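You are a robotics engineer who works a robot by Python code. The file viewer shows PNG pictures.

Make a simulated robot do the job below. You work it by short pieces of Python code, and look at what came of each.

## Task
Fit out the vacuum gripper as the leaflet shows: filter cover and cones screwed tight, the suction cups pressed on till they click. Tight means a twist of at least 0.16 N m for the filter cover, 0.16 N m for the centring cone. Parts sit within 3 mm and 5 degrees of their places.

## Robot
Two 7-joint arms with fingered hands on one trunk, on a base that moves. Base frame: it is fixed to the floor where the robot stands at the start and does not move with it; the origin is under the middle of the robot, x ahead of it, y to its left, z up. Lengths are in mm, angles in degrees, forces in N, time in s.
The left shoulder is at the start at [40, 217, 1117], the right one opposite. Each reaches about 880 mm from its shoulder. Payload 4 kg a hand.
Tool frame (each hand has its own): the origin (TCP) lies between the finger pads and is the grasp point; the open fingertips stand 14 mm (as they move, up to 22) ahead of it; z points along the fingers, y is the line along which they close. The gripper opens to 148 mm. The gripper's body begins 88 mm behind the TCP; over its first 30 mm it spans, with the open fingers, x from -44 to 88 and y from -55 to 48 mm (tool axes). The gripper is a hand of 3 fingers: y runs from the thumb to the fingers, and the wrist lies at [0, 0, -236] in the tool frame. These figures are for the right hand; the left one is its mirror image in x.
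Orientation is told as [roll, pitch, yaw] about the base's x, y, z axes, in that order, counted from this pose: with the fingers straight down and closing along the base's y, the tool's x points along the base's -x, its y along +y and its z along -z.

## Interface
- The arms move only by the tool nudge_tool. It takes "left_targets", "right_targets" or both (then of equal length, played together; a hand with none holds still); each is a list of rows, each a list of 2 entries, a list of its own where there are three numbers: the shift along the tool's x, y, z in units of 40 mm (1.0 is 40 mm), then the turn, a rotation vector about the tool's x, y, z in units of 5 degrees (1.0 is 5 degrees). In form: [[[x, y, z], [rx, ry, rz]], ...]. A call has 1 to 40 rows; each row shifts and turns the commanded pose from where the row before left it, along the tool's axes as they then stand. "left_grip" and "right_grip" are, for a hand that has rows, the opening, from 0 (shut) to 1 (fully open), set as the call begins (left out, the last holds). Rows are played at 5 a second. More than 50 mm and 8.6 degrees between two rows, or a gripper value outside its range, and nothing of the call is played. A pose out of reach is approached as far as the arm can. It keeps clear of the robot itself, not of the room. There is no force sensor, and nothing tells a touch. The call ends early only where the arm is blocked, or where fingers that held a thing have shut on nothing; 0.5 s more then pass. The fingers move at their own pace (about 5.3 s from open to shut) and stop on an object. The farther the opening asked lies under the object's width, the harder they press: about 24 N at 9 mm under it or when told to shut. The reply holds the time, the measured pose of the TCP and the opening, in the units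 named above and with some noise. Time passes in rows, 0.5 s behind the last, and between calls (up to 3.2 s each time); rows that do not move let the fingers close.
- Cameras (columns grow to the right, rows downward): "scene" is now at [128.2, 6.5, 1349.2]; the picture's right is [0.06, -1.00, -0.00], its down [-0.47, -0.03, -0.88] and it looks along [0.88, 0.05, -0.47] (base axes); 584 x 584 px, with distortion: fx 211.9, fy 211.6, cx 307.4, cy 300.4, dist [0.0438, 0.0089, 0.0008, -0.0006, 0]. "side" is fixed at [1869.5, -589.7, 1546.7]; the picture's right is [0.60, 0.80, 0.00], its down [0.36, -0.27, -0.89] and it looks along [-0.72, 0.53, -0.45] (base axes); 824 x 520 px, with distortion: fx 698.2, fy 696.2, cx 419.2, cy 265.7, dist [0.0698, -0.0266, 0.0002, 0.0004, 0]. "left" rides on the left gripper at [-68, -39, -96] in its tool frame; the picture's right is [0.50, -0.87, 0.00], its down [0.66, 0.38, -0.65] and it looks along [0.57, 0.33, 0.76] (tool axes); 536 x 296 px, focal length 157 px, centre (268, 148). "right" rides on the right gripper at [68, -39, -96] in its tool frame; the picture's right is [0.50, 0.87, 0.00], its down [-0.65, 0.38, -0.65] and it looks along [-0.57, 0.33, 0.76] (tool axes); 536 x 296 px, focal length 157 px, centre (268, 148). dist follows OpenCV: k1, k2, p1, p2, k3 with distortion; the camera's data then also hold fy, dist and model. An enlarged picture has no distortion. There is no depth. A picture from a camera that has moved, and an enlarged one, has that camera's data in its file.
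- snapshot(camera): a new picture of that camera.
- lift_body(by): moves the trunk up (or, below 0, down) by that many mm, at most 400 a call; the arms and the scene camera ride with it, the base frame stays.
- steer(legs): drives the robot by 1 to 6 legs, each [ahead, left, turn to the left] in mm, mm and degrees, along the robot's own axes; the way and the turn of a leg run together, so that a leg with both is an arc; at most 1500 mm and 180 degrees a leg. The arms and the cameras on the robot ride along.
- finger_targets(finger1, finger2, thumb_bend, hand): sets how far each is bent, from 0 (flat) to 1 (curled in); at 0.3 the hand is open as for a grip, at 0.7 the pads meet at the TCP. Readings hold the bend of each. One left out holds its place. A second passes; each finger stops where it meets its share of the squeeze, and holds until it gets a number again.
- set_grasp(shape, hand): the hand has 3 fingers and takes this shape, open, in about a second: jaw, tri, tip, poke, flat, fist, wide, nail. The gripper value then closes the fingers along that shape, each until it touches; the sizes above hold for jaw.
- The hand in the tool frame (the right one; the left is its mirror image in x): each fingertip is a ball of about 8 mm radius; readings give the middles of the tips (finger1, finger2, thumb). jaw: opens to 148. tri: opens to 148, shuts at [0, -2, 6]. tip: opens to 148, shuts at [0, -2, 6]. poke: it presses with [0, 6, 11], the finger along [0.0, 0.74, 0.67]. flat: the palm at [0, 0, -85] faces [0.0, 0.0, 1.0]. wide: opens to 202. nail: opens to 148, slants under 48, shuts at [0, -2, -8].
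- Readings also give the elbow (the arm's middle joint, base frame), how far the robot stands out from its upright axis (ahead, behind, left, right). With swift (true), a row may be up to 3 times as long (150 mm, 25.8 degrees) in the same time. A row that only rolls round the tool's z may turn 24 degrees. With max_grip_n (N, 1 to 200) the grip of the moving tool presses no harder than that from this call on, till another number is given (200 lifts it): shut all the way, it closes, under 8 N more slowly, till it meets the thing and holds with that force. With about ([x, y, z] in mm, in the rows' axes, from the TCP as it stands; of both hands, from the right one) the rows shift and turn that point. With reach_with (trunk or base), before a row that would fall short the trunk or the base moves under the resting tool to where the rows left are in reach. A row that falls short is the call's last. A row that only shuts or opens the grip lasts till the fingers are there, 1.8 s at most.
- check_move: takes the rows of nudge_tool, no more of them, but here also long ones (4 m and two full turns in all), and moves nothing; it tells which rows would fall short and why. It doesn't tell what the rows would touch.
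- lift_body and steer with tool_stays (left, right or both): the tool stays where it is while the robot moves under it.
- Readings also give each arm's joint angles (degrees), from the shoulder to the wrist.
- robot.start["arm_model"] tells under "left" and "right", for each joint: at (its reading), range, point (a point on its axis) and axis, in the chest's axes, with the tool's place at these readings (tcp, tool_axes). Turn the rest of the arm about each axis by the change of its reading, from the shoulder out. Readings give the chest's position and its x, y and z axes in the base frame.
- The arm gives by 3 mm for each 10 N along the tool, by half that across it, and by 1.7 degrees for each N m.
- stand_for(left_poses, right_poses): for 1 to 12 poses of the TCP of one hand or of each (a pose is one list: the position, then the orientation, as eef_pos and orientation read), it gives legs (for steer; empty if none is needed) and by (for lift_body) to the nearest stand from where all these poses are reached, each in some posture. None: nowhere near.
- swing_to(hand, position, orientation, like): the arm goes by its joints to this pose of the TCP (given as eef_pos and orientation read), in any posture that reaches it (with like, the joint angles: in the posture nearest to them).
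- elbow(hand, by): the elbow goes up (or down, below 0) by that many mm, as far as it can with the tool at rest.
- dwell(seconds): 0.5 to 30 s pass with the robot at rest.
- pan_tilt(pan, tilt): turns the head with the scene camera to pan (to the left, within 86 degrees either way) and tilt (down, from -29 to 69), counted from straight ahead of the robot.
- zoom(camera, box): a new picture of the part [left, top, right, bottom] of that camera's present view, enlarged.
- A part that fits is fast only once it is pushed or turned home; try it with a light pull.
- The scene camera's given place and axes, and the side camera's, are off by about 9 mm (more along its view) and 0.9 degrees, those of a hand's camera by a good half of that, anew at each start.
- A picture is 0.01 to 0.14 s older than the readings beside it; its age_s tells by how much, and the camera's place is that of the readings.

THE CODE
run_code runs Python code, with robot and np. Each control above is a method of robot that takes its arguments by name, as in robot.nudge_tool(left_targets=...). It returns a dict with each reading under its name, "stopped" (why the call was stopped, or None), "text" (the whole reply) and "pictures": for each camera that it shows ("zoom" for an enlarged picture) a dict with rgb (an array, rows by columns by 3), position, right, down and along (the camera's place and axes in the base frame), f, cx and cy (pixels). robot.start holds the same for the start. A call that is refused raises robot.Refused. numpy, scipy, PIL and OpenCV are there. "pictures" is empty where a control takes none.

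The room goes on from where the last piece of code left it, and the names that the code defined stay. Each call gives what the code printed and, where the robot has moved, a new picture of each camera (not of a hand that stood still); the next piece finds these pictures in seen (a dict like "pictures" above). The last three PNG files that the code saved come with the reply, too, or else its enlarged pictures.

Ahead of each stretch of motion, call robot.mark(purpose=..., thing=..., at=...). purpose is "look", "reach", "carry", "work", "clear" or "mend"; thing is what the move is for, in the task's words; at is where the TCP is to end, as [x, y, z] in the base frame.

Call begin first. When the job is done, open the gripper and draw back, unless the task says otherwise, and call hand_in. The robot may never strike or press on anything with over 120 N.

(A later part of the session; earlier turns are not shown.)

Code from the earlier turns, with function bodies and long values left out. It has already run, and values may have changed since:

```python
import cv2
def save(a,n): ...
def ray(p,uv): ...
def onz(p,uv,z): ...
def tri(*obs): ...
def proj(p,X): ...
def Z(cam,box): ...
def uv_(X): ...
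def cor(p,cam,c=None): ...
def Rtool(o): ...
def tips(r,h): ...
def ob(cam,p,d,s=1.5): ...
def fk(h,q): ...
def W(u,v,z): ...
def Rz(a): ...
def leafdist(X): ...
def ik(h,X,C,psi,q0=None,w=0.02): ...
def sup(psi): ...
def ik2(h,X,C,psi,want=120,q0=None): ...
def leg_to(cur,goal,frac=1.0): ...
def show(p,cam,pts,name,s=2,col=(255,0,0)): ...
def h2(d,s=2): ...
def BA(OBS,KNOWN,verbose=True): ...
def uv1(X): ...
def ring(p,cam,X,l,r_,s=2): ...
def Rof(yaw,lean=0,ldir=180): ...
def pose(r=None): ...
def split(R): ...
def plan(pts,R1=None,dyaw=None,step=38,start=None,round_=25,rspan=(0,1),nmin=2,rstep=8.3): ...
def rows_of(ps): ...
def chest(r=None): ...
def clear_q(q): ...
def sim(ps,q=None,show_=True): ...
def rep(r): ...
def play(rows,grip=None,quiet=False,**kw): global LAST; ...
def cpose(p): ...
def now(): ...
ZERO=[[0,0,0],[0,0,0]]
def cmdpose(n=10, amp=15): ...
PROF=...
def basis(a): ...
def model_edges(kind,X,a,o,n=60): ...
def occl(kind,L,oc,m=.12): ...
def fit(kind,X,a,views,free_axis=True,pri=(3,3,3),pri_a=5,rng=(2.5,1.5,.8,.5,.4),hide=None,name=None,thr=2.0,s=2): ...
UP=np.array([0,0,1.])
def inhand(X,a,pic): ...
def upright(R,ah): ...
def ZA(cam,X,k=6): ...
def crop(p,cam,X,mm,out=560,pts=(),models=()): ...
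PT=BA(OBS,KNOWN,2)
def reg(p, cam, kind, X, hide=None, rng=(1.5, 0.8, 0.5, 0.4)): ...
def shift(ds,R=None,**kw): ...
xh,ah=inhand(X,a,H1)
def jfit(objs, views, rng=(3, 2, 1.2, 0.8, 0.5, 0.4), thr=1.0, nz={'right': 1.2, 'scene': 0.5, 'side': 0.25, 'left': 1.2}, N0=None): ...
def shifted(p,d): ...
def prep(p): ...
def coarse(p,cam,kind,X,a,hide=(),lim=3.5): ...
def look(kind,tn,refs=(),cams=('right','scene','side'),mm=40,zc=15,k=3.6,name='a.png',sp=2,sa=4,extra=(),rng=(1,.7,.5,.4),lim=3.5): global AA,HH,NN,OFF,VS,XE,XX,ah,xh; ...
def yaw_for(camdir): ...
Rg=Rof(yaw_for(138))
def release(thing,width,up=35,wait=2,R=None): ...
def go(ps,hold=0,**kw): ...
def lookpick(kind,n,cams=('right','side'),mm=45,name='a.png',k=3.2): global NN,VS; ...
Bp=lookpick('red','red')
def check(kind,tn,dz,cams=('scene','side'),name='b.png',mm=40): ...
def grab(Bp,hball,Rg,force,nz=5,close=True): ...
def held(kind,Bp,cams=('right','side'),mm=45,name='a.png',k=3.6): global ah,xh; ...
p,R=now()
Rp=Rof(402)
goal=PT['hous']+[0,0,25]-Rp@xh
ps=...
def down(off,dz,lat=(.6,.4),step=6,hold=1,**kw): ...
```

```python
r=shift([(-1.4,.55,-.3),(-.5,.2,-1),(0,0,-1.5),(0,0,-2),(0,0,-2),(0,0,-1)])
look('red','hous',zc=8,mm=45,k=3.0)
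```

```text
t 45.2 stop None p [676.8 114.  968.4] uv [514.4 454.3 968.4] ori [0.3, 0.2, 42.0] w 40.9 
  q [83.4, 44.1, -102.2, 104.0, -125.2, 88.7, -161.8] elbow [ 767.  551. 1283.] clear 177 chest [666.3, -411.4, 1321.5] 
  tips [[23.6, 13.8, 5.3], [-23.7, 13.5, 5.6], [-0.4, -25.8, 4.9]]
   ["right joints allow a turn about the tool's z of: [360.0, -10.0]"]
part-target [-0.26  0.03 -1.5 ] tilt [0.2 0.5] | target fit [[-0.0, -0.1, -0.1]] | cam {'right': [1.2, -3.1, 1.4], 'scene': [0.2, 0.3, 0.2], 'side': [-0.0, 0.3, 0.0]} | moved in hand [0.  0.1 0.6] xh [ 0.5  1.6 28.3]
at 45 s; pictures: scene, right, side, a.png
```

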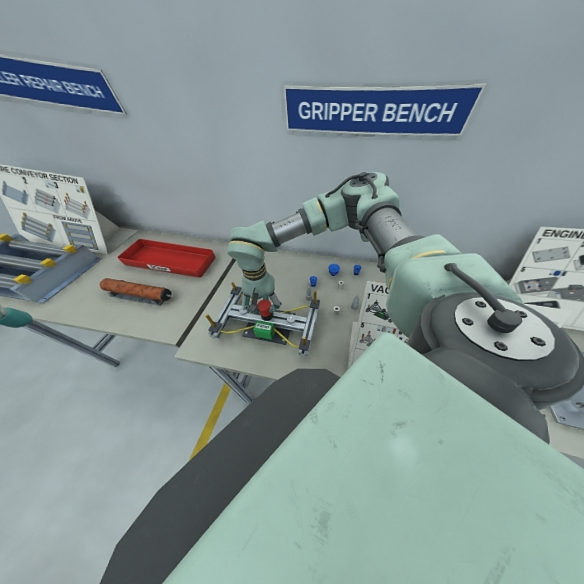

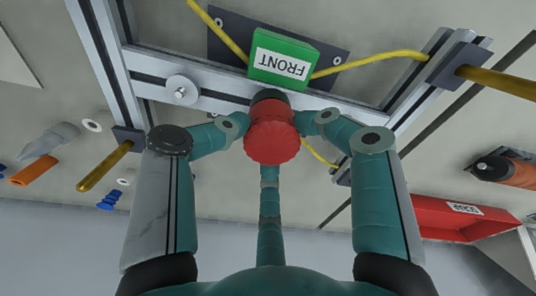

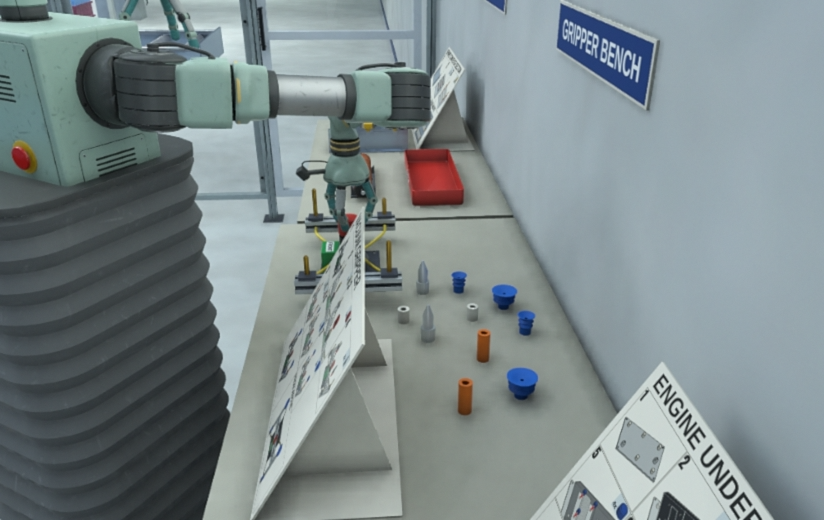

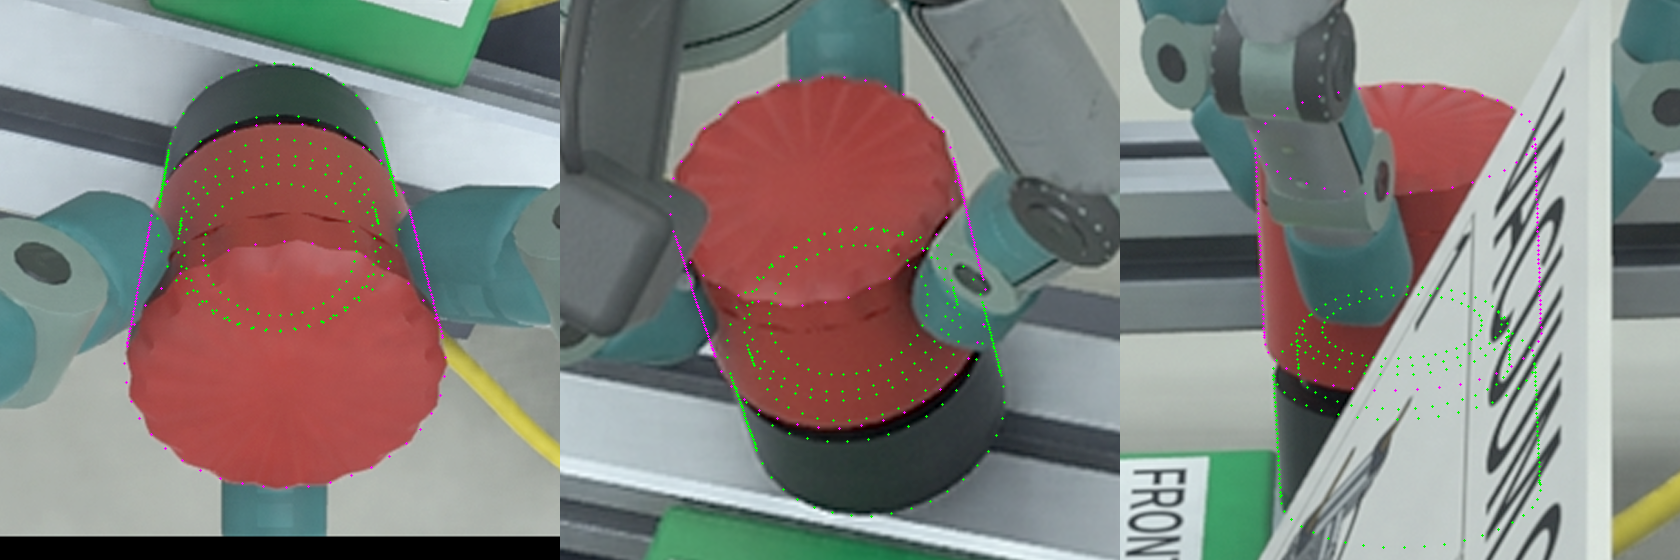

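```python
def unwrap(kind,p_,X,a,R,mode):
    q=cor(p_,'right');ph=np.radians(np.arange(0,360,.5));e1=R[:,0]-a*(R[:,0]@a);e1/=np.linalg.norm(e1);e2=np.cross(-a,e1)
    rz=mode
    P=X+rz[:,1,None,None]*a+rz[:,0,None,None]*(np.cos(ph)[None,:,None]*e1+np.sin(ph)[None,:,None]*e2)
    uv=proj(q,P.reshape(-1,3)).reshape(len(rz),-1,2).astype(np.float32)
    return cv2.remap(p_['rgb'],uv[...,0],uv[...,1],cv2.INTER_LINEAR)
def Zavg(cam,box,n=6):
    ps=[Z(cam,box) for _ in range(n)];p=dict(ps[0]);p['rgb']=np.mean([x['rgb'] for x in ps],0).round().astype(np.uint8);return p
TB=[205,95,335,167];TW=[Zavg('right',TB)]
def twist(deg,dz,about,step=15):
    n=int(np.ceil(abs(deg)/step))+1;k=np.arange(n);v=np.minimum(1,np.minimum((k+1)/2,(n-k)/2));v=v/v.sum()
    return play([[[0,0,dz*a/40],[0,0,deg*a/5]] for a in v],swift=True,about=[float(x) for x in about]) if step>8.4 else play([[[0,0,dz*a/40],[0,0,deg*a/5]] for a in v],about=[float(x) for x in about])
robot.mark(purpose='work',thing='filter cover',at=(now()[0]-[0,0,4]).round().tolist())
r=twist(225,1.2,(.2,1.0,0))
look('red','hous',zc=8,mm=45,k=3.0);TW.append(Zavg('right',TB))
def enh(im):
    g=im.astype(np.float32).mean(2);g=(cv2.GaussianBlur(g,(0,0),1)-cv2.GaussianBlur(g,(0,0),12))*10+128;return np.repeat(np.clip(g,0,255).astype(np.uint8)[...,None],3,2)
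save(np.vstack([np.hstack([t['rgb'] for t in TW[-3:]]),np.hstack([enh(t['rgb']) for t in TW[-3:]])]),'b.png')
```

```text
t 48.9 stop None p [673.3 116.4 967.3] uv [510.2 454.5 967.3] ori [-0.2, -0.3, 177.5] w 41.2 
  q [61.1, 42.7, -69.4, 103.7, -149.2, 116.0, 44.8] elbow [ 785.  534. 1193.] clear 93 chest [664.8, -410.7, 1321.9] 
  tips [[23.9, 13.9, 4.0], [-23.7, 13.5, 5.6], [-0.1, -24.4, 5.4]]
   ["right joints allow a turn about the tool's z of: [140.0, -240.0]"]
part-target [ 0.02  0.05 -2.39] tilt [-0.2 -0.4] | target fit [[0.0, -0.1, -0.1]] | cam {'right': [0.1, 0.0, 0.7], 'scene': [0.2, 0.3, 0.0], 'side': [-0.1, 0.1, 0.2]} | moved in hand [ 0.1 -0.1 -0. ] xh [ 0.6  1.7 28.3]
at 49 s; pictures: scene, right, side, a.png, b.png
```

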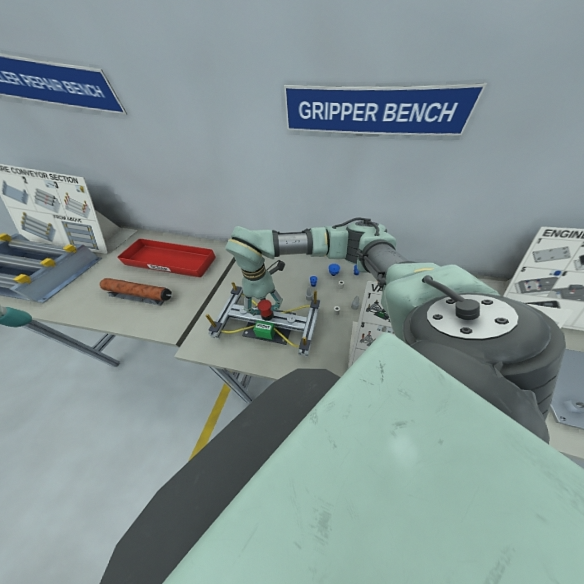

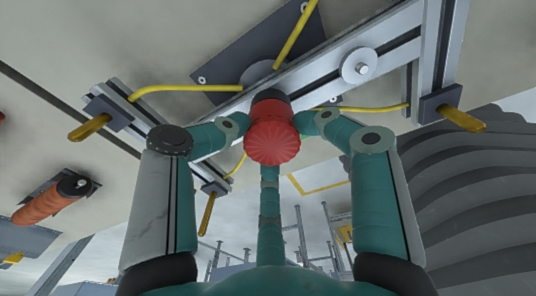

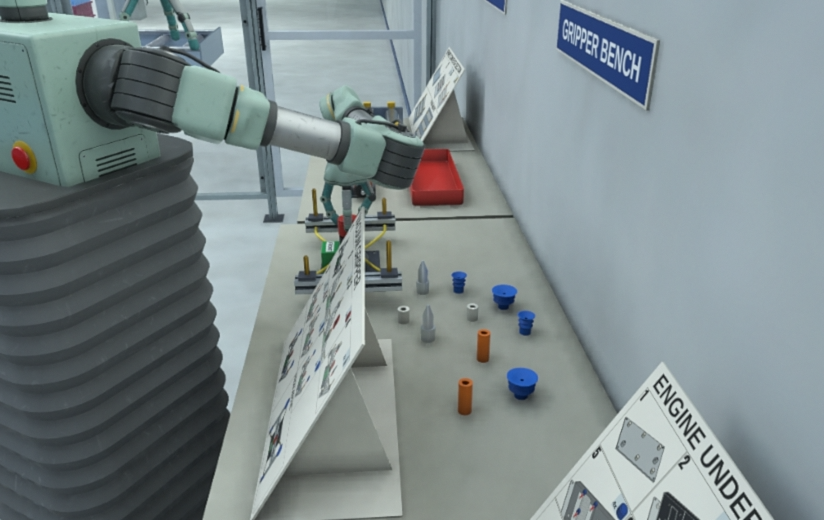

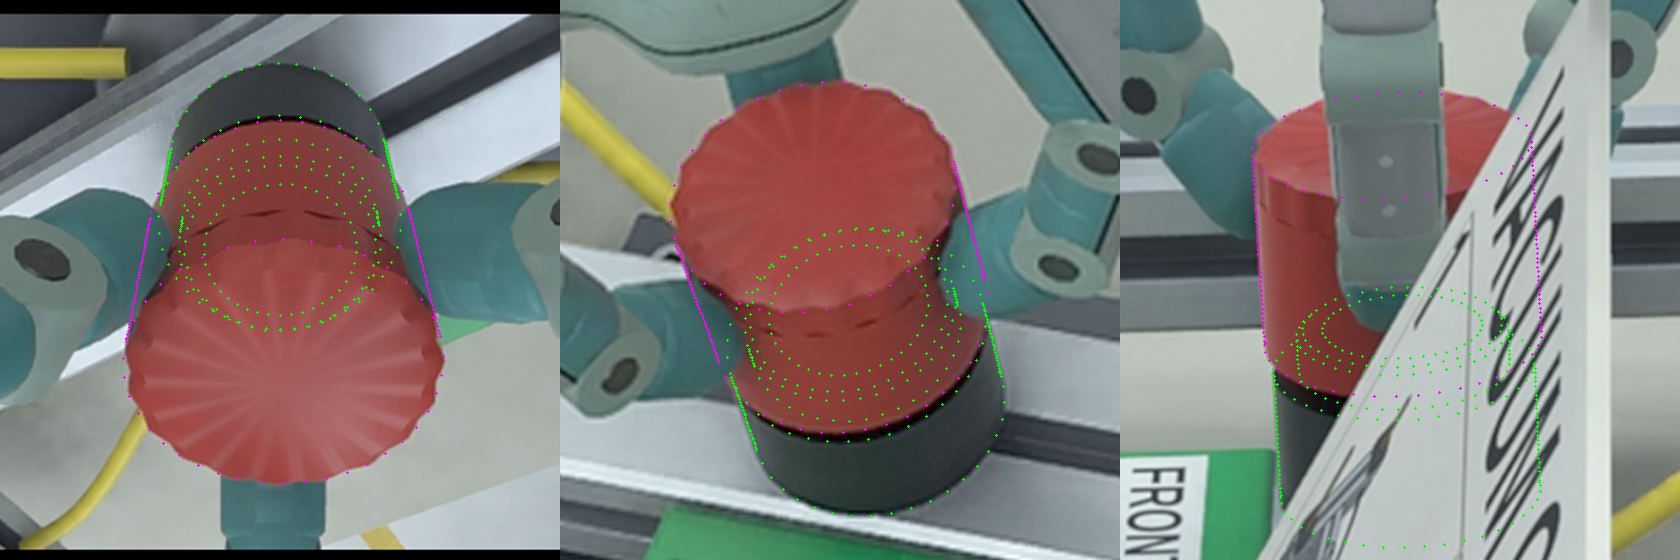

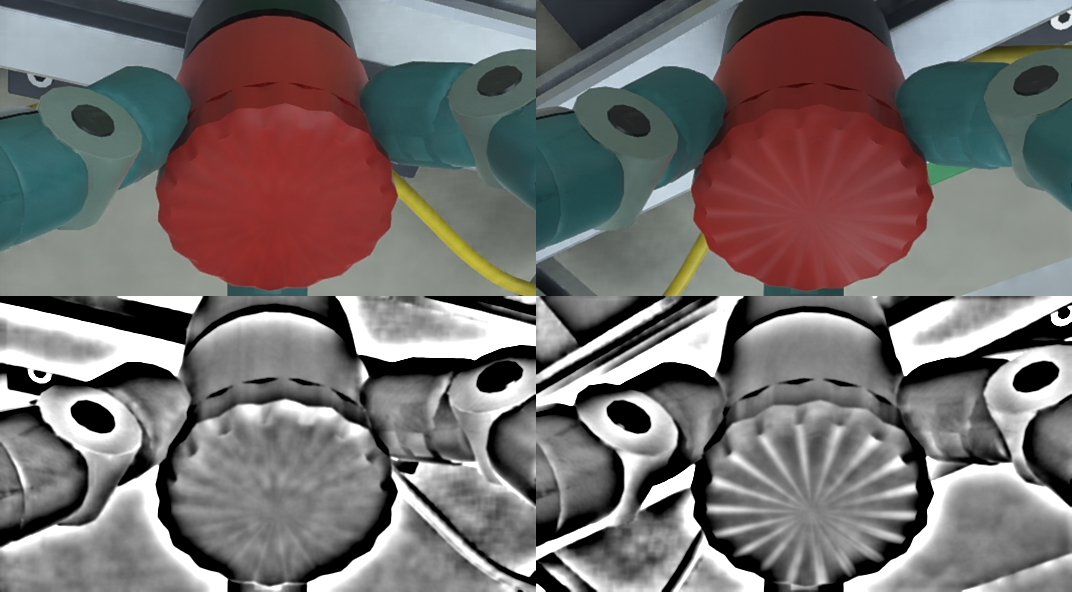

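```python
K1=Z('side',[285,182,410,297]);K2=Z('scene',[320,210,420,310])
show(K1,'side',[PT['lTL']],'e0.png',1);show(K2,'scene',[PT['lTL']],'e1.png',1)
r=robot.elbow(hand='right',by=140);LAST=r;rep(r)
```

```text
t 50.8 stop None p [673.3 116.3 967.2] uv [510.2 454.4 967.2] ori [-0.2, -0.3, 177.4] w 41.5 
  q [96.2, 40.1, -121.8, 103.7, -112.5, 72.4, 70.1] elbow [ 745.  545. 1336.] clear 224 chest [664.5, -410.8, 1321.5] 
  tips [[23.9, 13.9, 4.0], [-23.7, 13.5, 5.6], [0.1, -25.9, 4.5]]
at 51 s; pictures: scene, side, e0.png, e1.png
```

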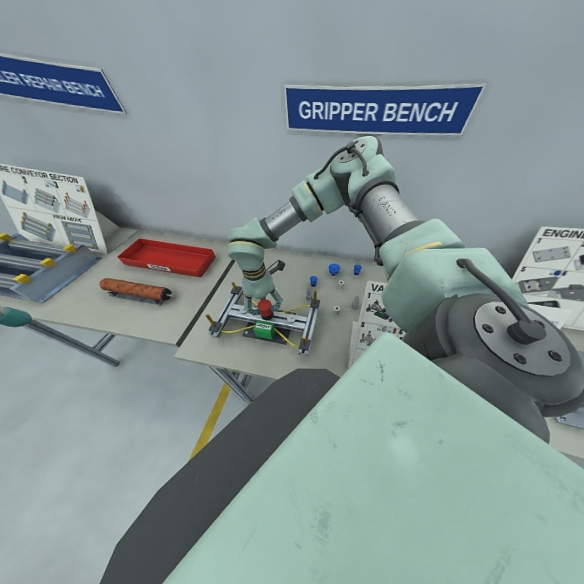

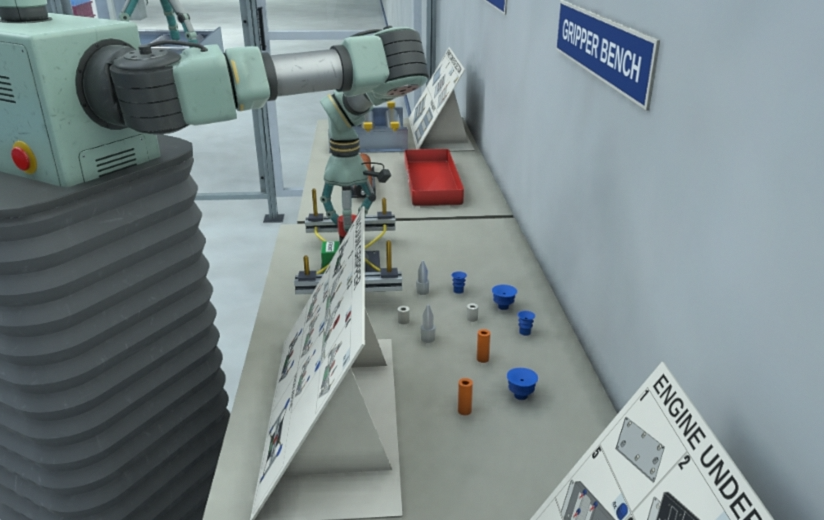

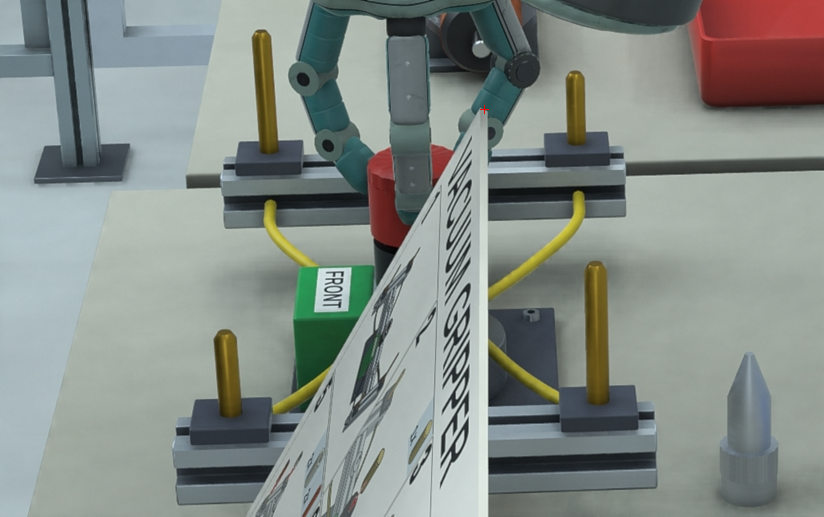

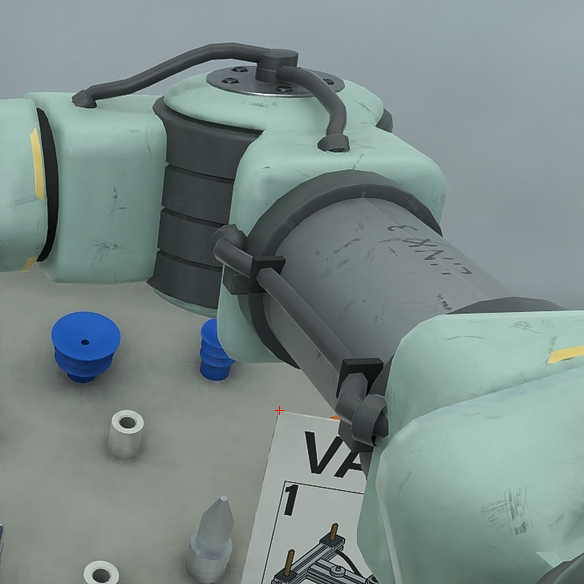

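```python
def simtw(deg):
    p,R=now();return sim([(p,R@Rz(a)) for a in np.linspace(0,deg,int(abs(deg)/10)+2)])
simtw(102)
r=twist(102,0.4,(.3,1.2,0))
look('red','hous',zc=8,mm=45,k=3.0);TW.append(Zavg('right',TB))
def showtw(n=3): save(np.vstack([np.hstack([t['rgb'] for t in TW[-n:]]),np.hstack([enh(t['rgb']) for t in TW[-n:]])]),'b.png')
showtw()
```

```text
sim n 11 end [  87.   43. -109.  103. -121.   83.  167.] elbow [ 757.  550. 1299.] clear end 190 min 190 err 0.0
t 52.8 stop None p [674.6 116.3 966.7] uv [511.3 455.1 966.7] ori [0.3, 0.1, 75.2] w 41.5 
  q [88.1, 43.2, -109.1, 103.8, -120.6, 83.1, 167.6] elbow [ 760.  551. 1299.] clear 191 chest [665.0, -410.3, 1318.9] 
  tips [[23.9, 13.9, 4.0], [-23.7, 13.5, 5.6], [-0.3, -25.1, 5.1]]
   ["right joints allow a turn about the tool's z of: [30.0, -350.0]"]
part-target [-0.45  0.15 -4.33] tilt [-0.5  0.7] | target fit [[-0.1, -0.1, 0.0]] | cam {'right': [2.4, -0.6, 0.4], 'scene': [0.3, 0.1, -0.1], 'side': [-0.0, 0.2, -0.0]} | moved in hand [0.1 0.1 0. ] xh [ 0.5  1.5 28.3]
at 53 s; pictures: scene, right, side, a.png, b.png
```

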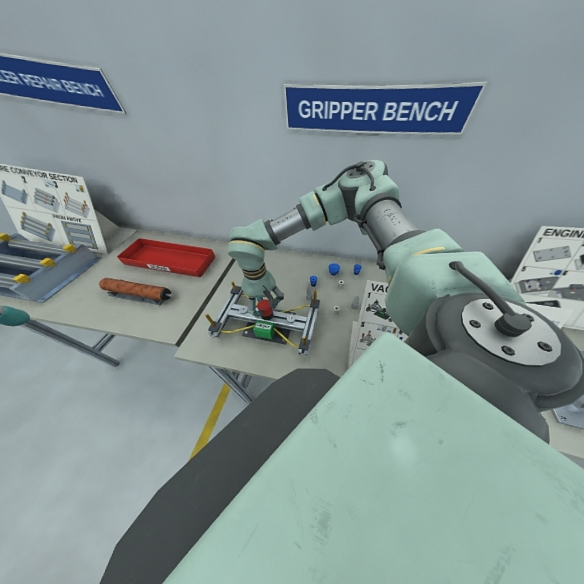

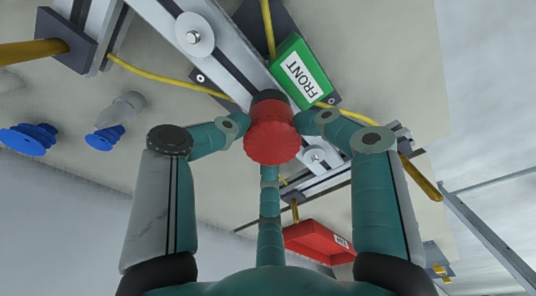

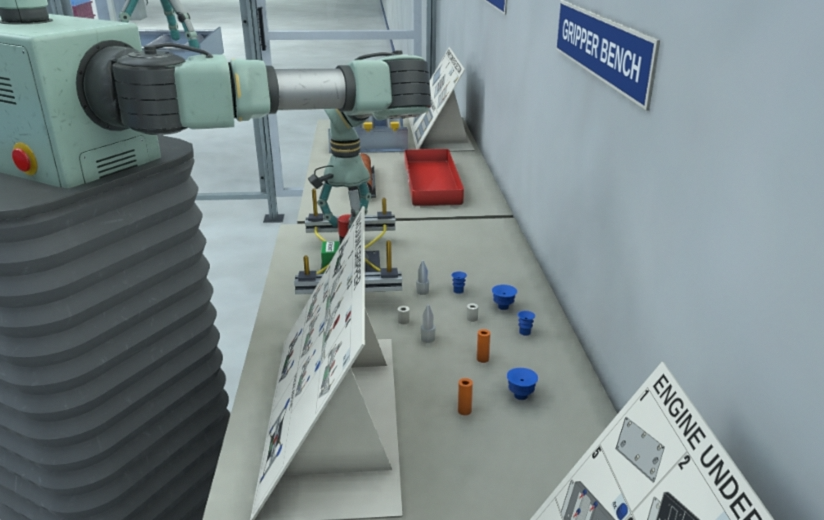

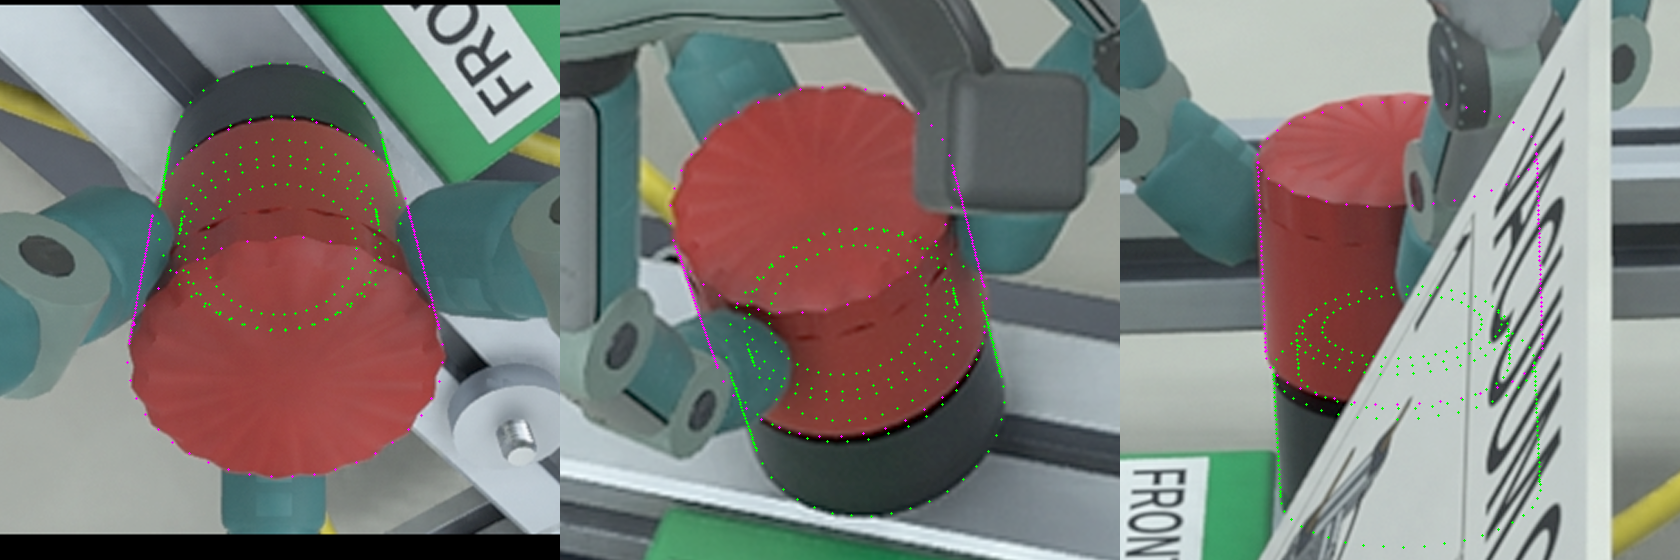

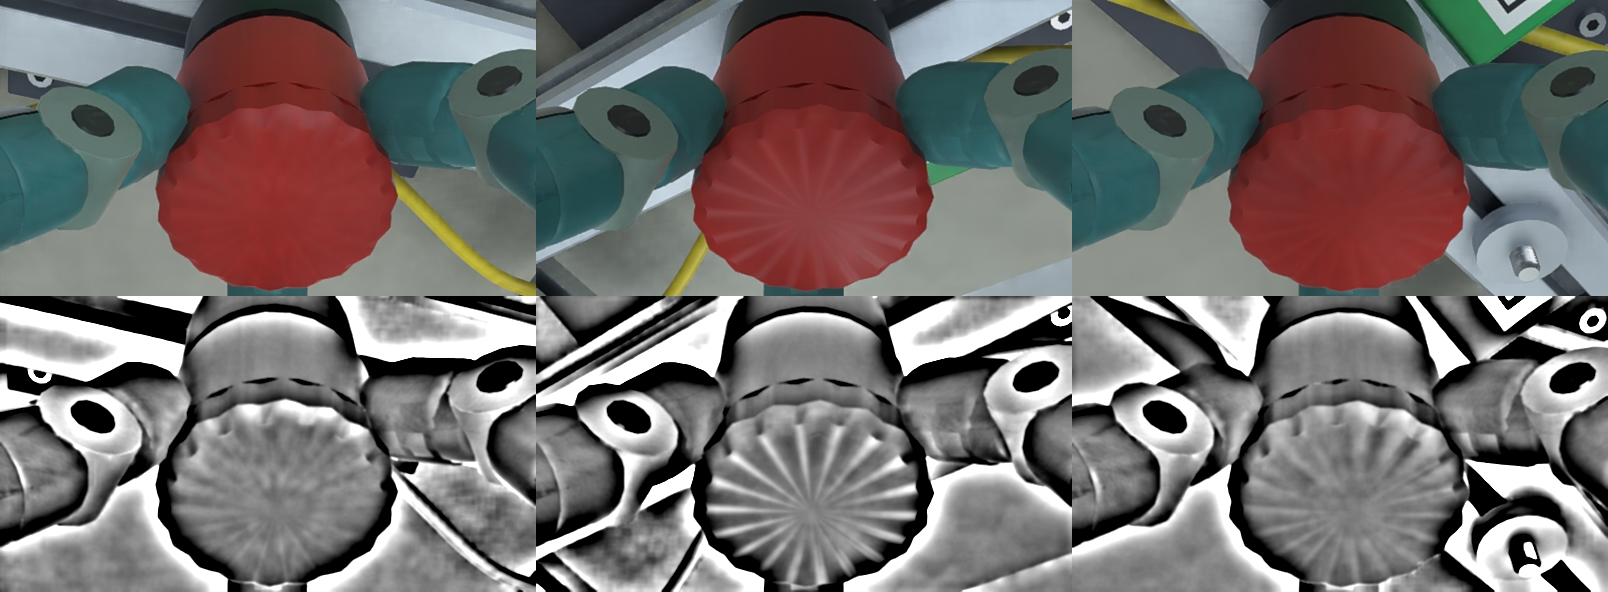

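```python
def twrows(deg,dz=0,step=15):
    n=int(np.ceil(abs(deg)/step))+1;k=np.arange(n);v=np.minimum(1,np.minimum((k+1)/2,(n-k)/2));v=v/v.sum()
    return [[[0,0,dz*a/40],[0,0,deg*a/5]] for a in v]
p,R=now();q=sim([(p,R@Rz(a)) for a in np.linspace(0,-335,35)]);q=sim([(p,R@Rz(a)) for a in np.linspace(-335,0,35)],q)
r=play([[[0,0,-1.5/40],[0,0,0]],ZERO]+twrows(-335,0,23.5),grip=56/148)
look('red','hous',zc=8,mm=45,k=3.0)
```

```text
sim n 34 end [ 106.   32. -140.  103.  -97.   55. -159.] elbow [ 709.  524. 1388.] clear end 263 min 193 err 0.0
sim n 34 end [  88.   42. -110.  103. -120.   82.  167.] elbow [ 755.  550. 1300.] clear end 191 min 191 err 0.0
t 56.9 stop None p [676.9 114.5 963.5] uv [514.3 454.8 963.5] ori [-0.1, 0.2, 50.2] w 55.2 
  q [100.9, 37.3, -130.7, 103.8, -106.6, 64.4, -159.9] elbow [ 735.  539. 1360.] clear 242 chest [664.7, -409.4, 1322.6] 
  tips [[31.0, 18.6, 6.3], [-30.7, 18.2, 6.3], [0.3, -33.7, 5.8]]
   ["right joints allow a turn about the tool's z of: [360.0, -10.0]"]
part-target [-0.14  0.15 -4.03] tilt [-0.3  0.6] | target fit [[-0.0, -0.1, -0.0]] | cam {'right': [1.2, -2.3, 0.2], 'scene': [0.2, 0.2, -0.1], 'side': [-0.0, 0.3, -0.0]} | moved in hand [-1.8  0.1  3.3] xh [ 0.6  3.4 24.9]
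at 57 s; pictures: scene, right, side, a.png
```

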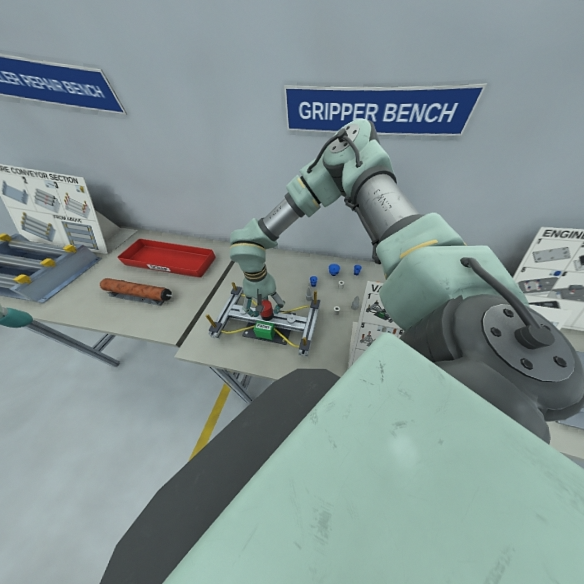

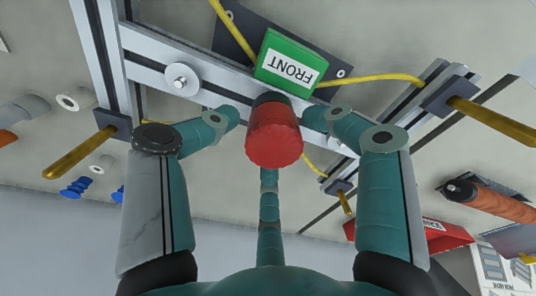

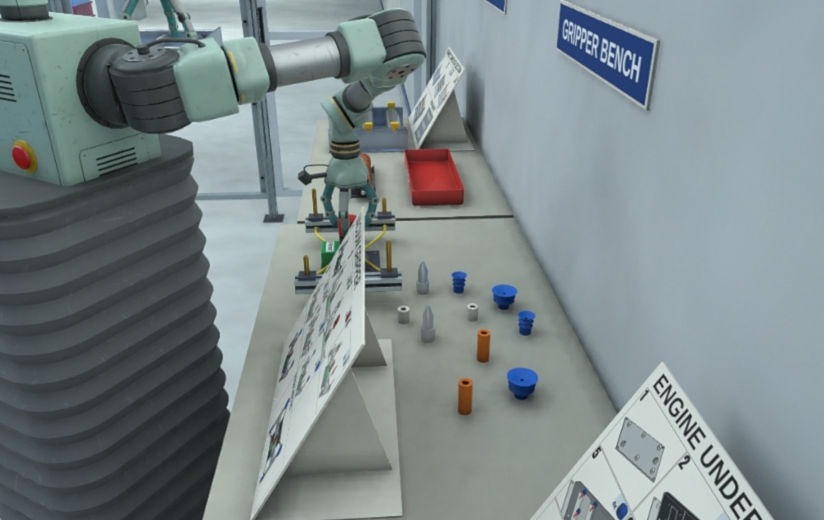

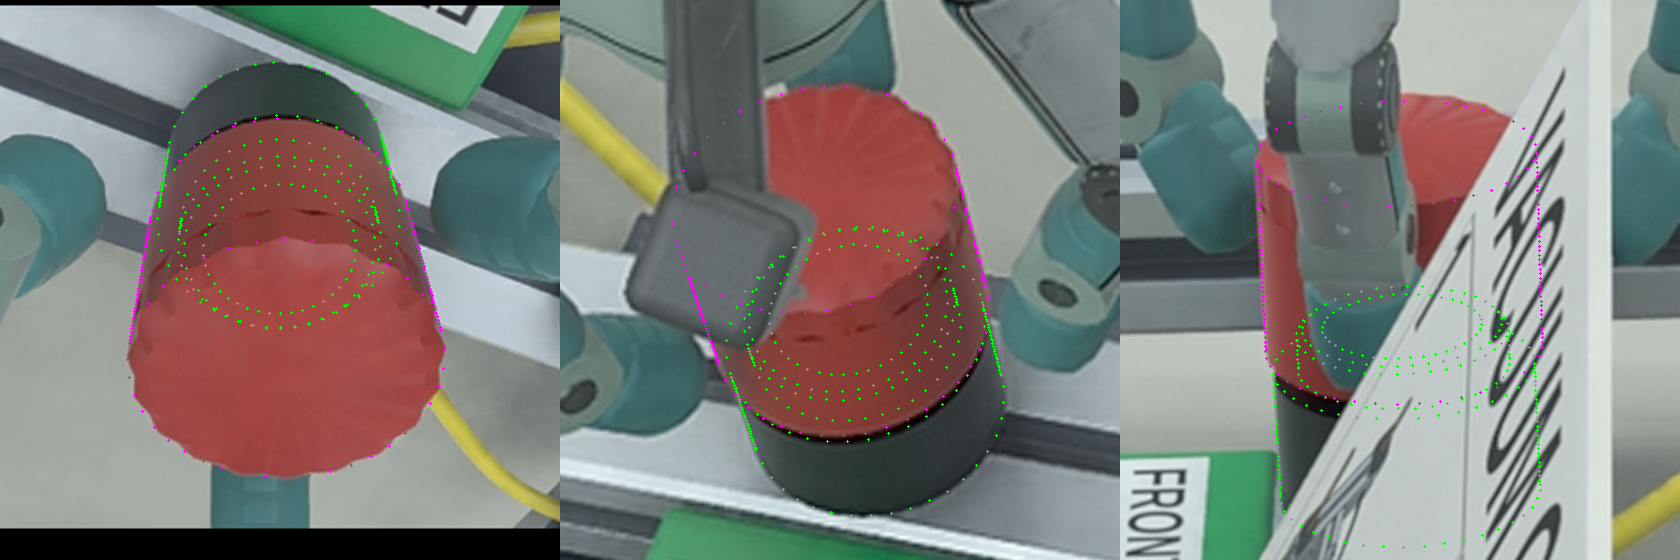

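```python
r=play([[[0.1/40,2.2/40,-1.5/40],[0,0,0]]]+[ZERO]*3,grip=0,max_grip_n=18)
TW=[Zavg('right',TB)];y0=split(now()[1])[1]
def yawnow(): return np.mean([split(now()[1])[1],split(pose()[1])[1]]) if abs(split(now()[1])[1])<179 else split(now()[1])[1]
YC=yawnow()
def tw(deg,dz,about=(.3,.8,0),step=15):
    global YC
    r=twist(deg,dz,about,step);YC-=deg;print('  yaw lag',round((yawnow()-YC+180)%360-180,2));TW.append(Zavg('right',TB));return r
r=tw(100,1.5)
look('red','hous',zc=8,mm=45,k=3.0);showtw()
```

```text
t 58.1 stop None p [675.  116.3 964.6] uv [511.7 455.3 964.6] ori [-0.3, 0.2, 50.0] w 39.3 
  q [100.9, 37.0, -130.5, 103.2, -106.1, 64.6, -160.3] elbow [ 732.  538. 1362.] clear 243 chest [664.8, -409.2, 1322.6] 
  tips [[23.4, 13.5, 5.9], [-22.1, 12.4, 6.4], [0.1, -26.6, 6.6]]
   ["right joints allow a turn about the tool's z of: [360.0, -10.0]"]
t 60.2 stop None p [675.3 115.1 964.2] uv [512.6 454.5 964.2] ori [0.1, -0.3, -50.3] w 39.3 
  q [94.0, 40.3, -119.3, 103.0, -114.2, 74.9, -63.2] elbow [ 745.  546. 1328.] clear 216 chest [666.3, -411.2, 1321.4] 
  tips [[22.9, 14.0, 5.2], [-22.2, 12.3, 6.2], [0.1, -26.8, 5.5]]
   ["right joints allow a turn about the tool's z of: [270.0, -110.0]"]
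  yaw lag -0.36
part-target [ 0.11 -0.01 -3.91] tilt [0.3 0.4] | target fit [[-0.0, -0.0, -0.0]] | cam {'right': [-0.8, -2.4, 1.7], 'scene': [0.6, 0.2, -0.1], 'side': [-0.1, 0.2, 0.1]} | moved in hand [-0.2 -2.6 -1. ] xh [-0.   0.8 26. ]
at 60 s; pictures: scene, right, side, a.png, b.png
```

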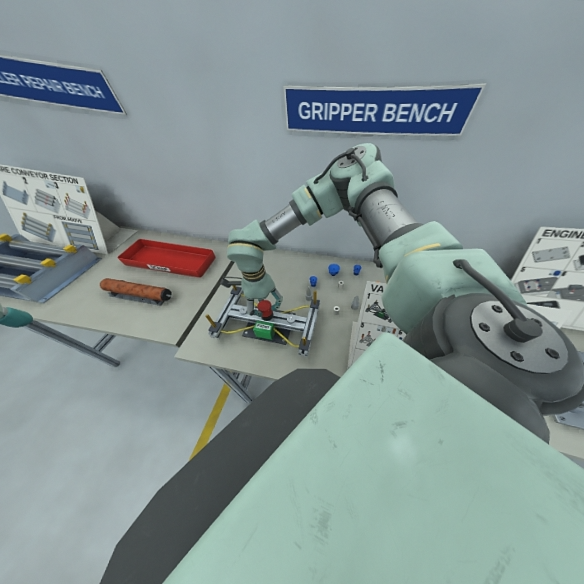

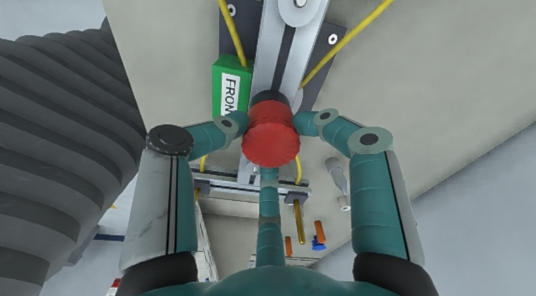

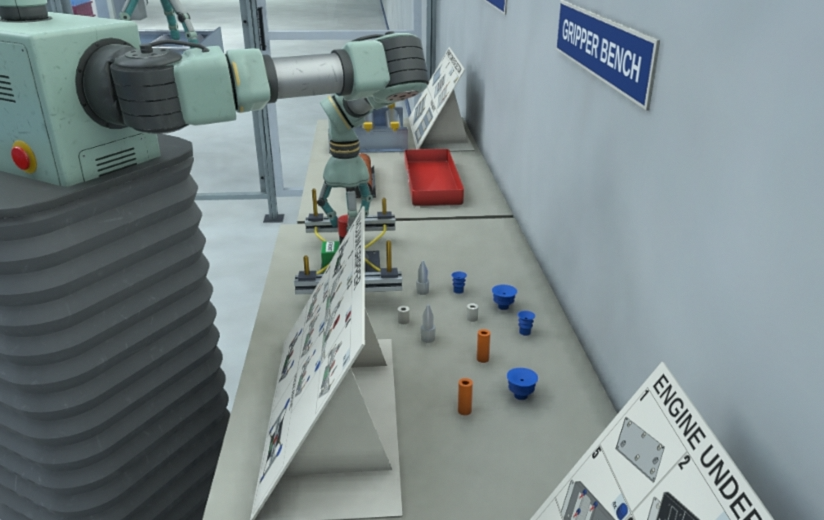

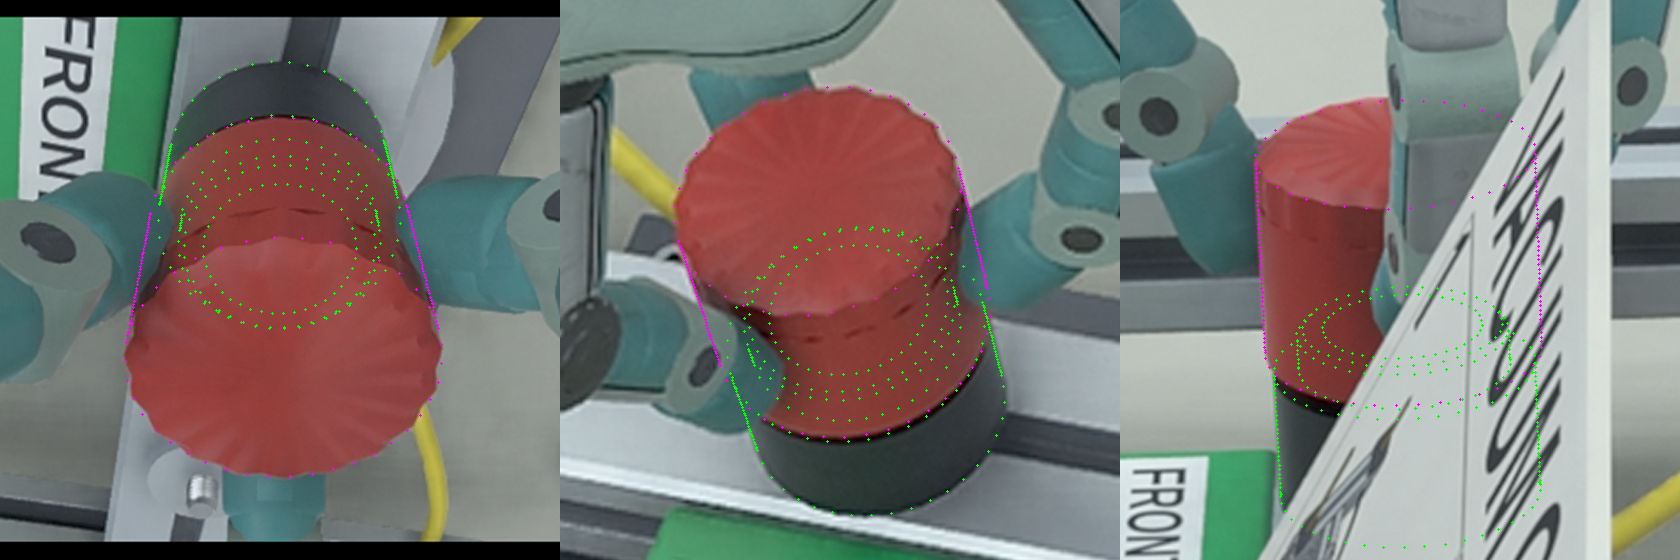

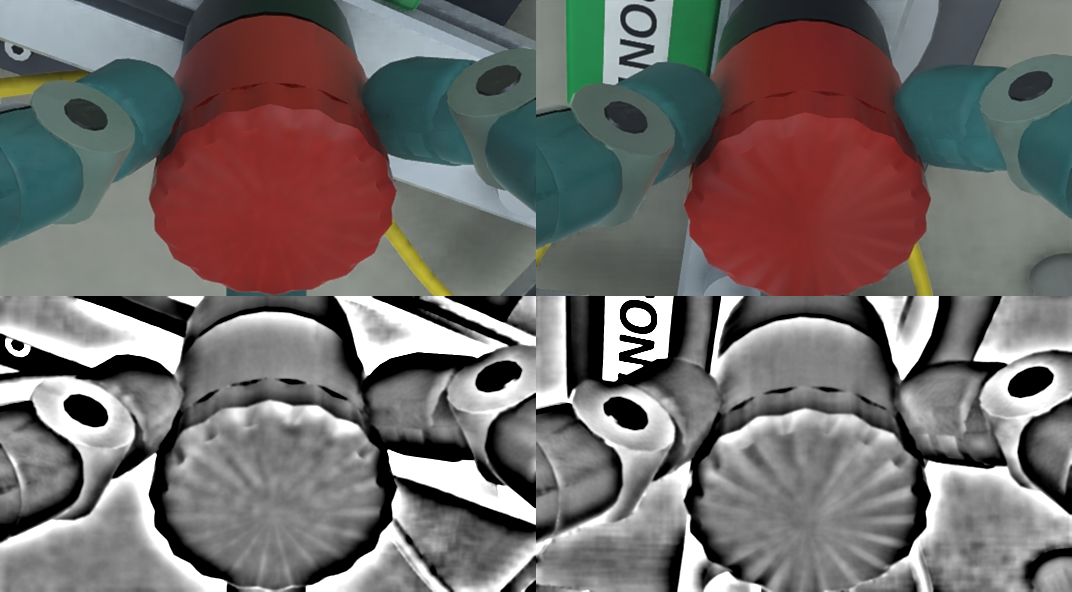

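```python
SV=[VS]
r=tw(117,0.7,(.1,.6,0))
look('red','hous',zc=8,mm=45,k=3.0);showtw();SV.append(VS)
```

```text
t 62.5 stop None p [673.1 115.1 964.3] uv [510.7 453.3 964.3] ori [0.4, 0.0, -167.0] w 39.2 
  q [82.6, 43.6, -101.9, 103.1, -125.5, 89.0, 46.8] elbow [ 764.  550. 1280.] clear 174 chest [665.4, -411.0, 1321.3] 
  tips [[23.3, 14.1, 5.3], [-22.2, 12.3, 6.2], [0.0, -25.9, 4.8]]
   ["right joints allow a turn about the tool's z of: [150.0, -230.0]"]
  yaw lag -0.03
part-target [-0.14  0.03 -4.35] tilt [ 0.1 -0.4] | target fit [[-0.0, -0.0, -0.1]] | cam {'right': [0.8, 0.1, 0.4], 'scene': [0.3, 0.2, -0.0], 'side': [-0.1, 0.0, 0.1]} | moved in hand [ 0.5  0.2 -0.1] xh [ 0.5  1.  26.1]
at 63 s; pictures: scene, right, side, a.png, b.png
```

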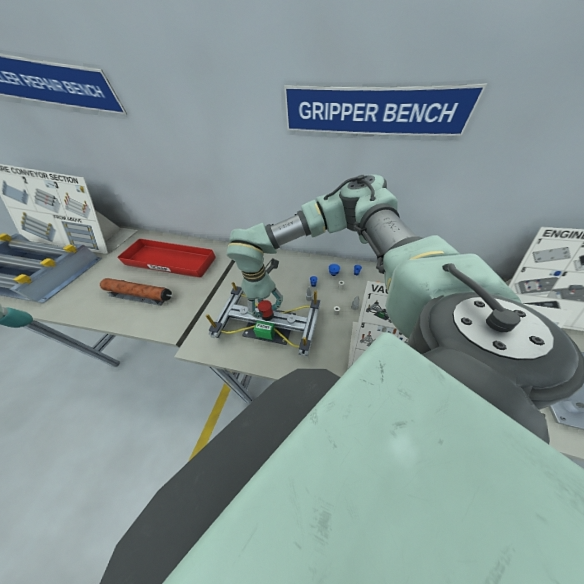

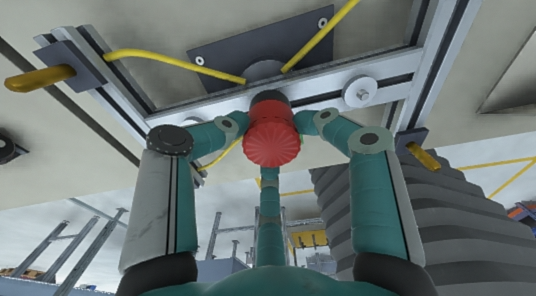

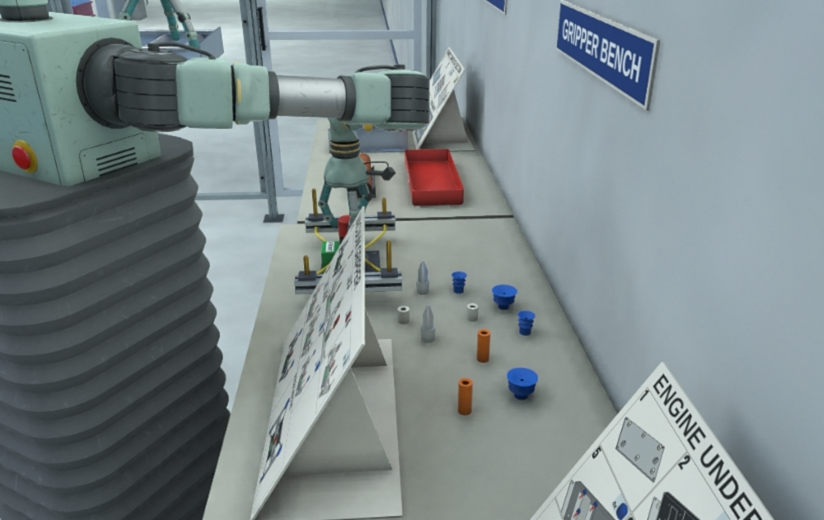

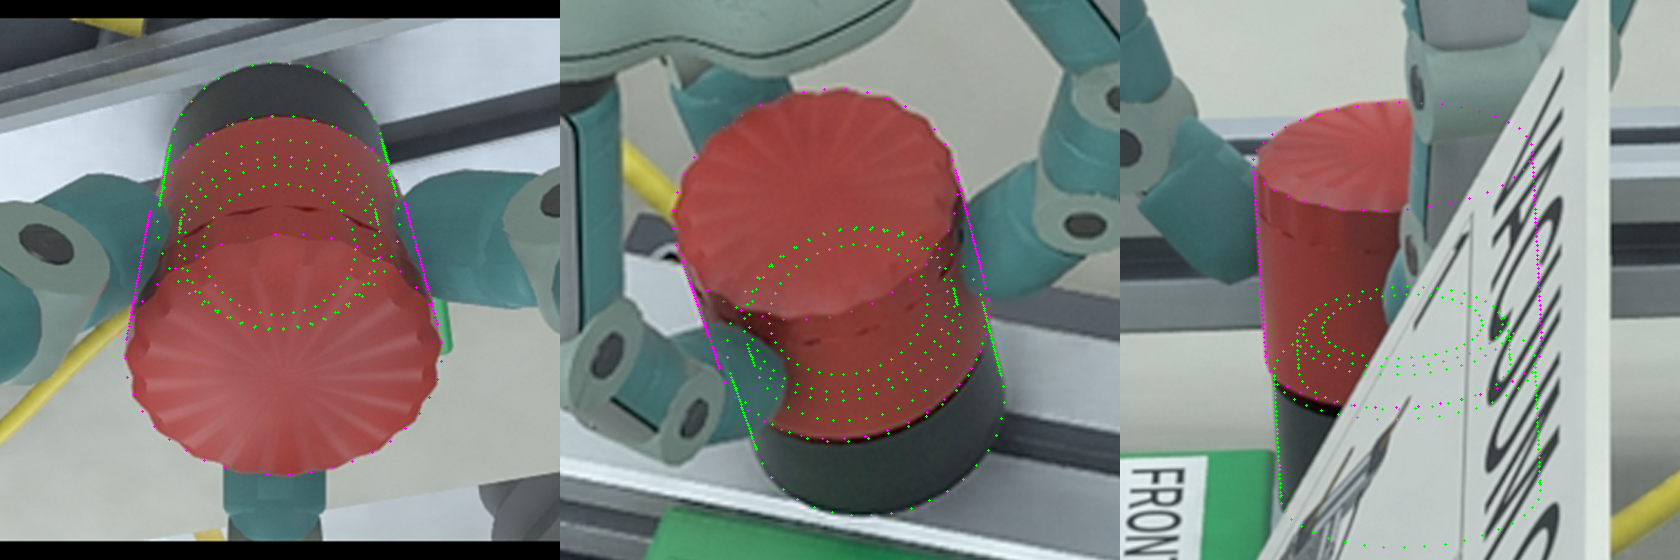

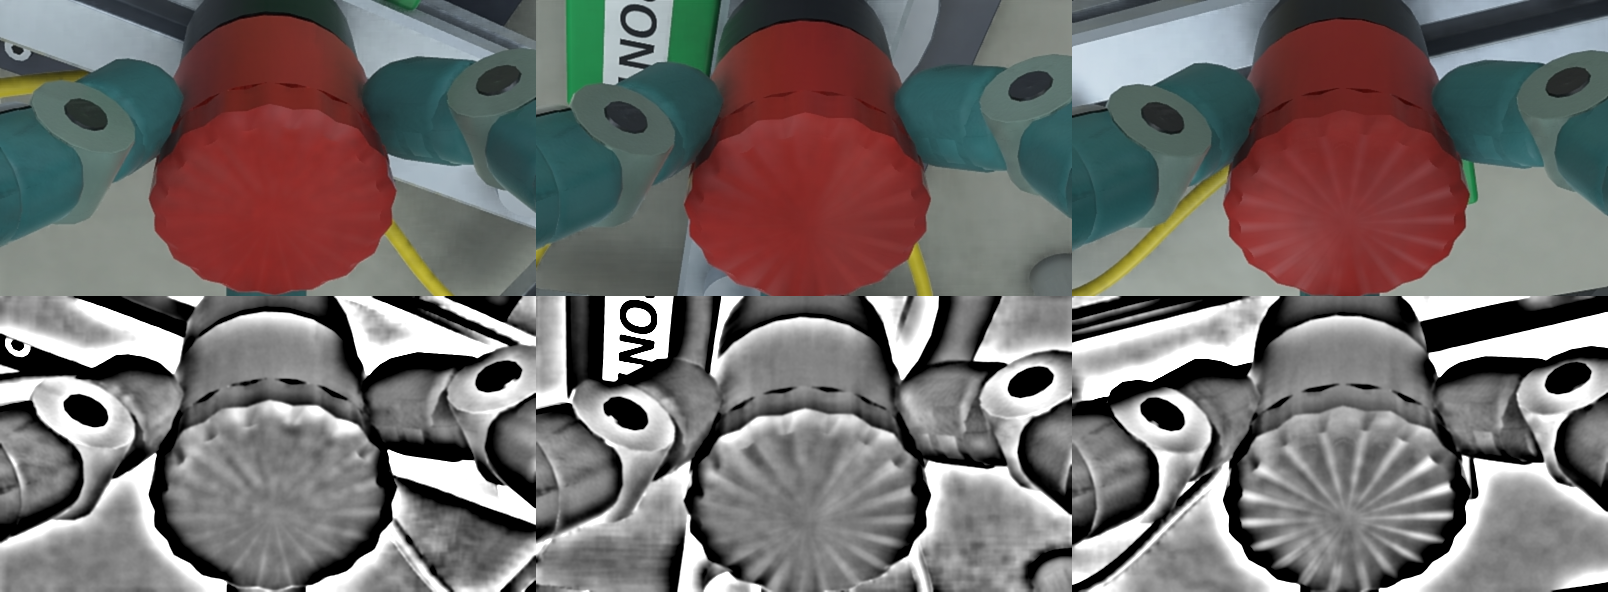

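```python
simtw(130)
r=tw(130,0.7,(.3,.8,0))
look('red','hous',zc=8,mm=45,k=3.0);showtw();SV.append(VS)
```

```text
sim n 14 end [  67.   43.  -80.  102. -141.  107.  165.] elbow [ 775.  540. 1217.] clear end 116 min 116 err 0.0
t 65.0 stop None p [674.5 115.4 962.5] uv [511.7 454.3 962.5] ori [-0.1, 0.2, 63.0] w 38.7 
  q [67.9, 44.0, -80.3, 103.2, -140.4, 106.2, 166.0] elbow [ 778.  537. 1219.] clear 118 chest [665.7, -411.0, 1320.8] 
  tips [[24.7, 13.0, 6.2], [-21.2, 12.5, 5.0], [-0.4, -26.5, 7.1]]
   ["right joints allow a turn about the tool's z of: [20.0, -360.0]"]
  yaw lag -0.03
part-target [-0.29  0.26 -5.93] tilt [-0.2  0.4] | target fit [[-0.1, -0.1, 0.0]] | cam {'right': [1.6, -1.8, -0.0], 'scene': [0.2, 0.3, 0.0], 'side': [0.1, 0.3, -0.1]} | moved in hand [ 0.4 -0.3 -0.2] xh [ 0.8  0.6 26.3]
at 65 s; pictures: scene, right, side, a.png, b.png
```

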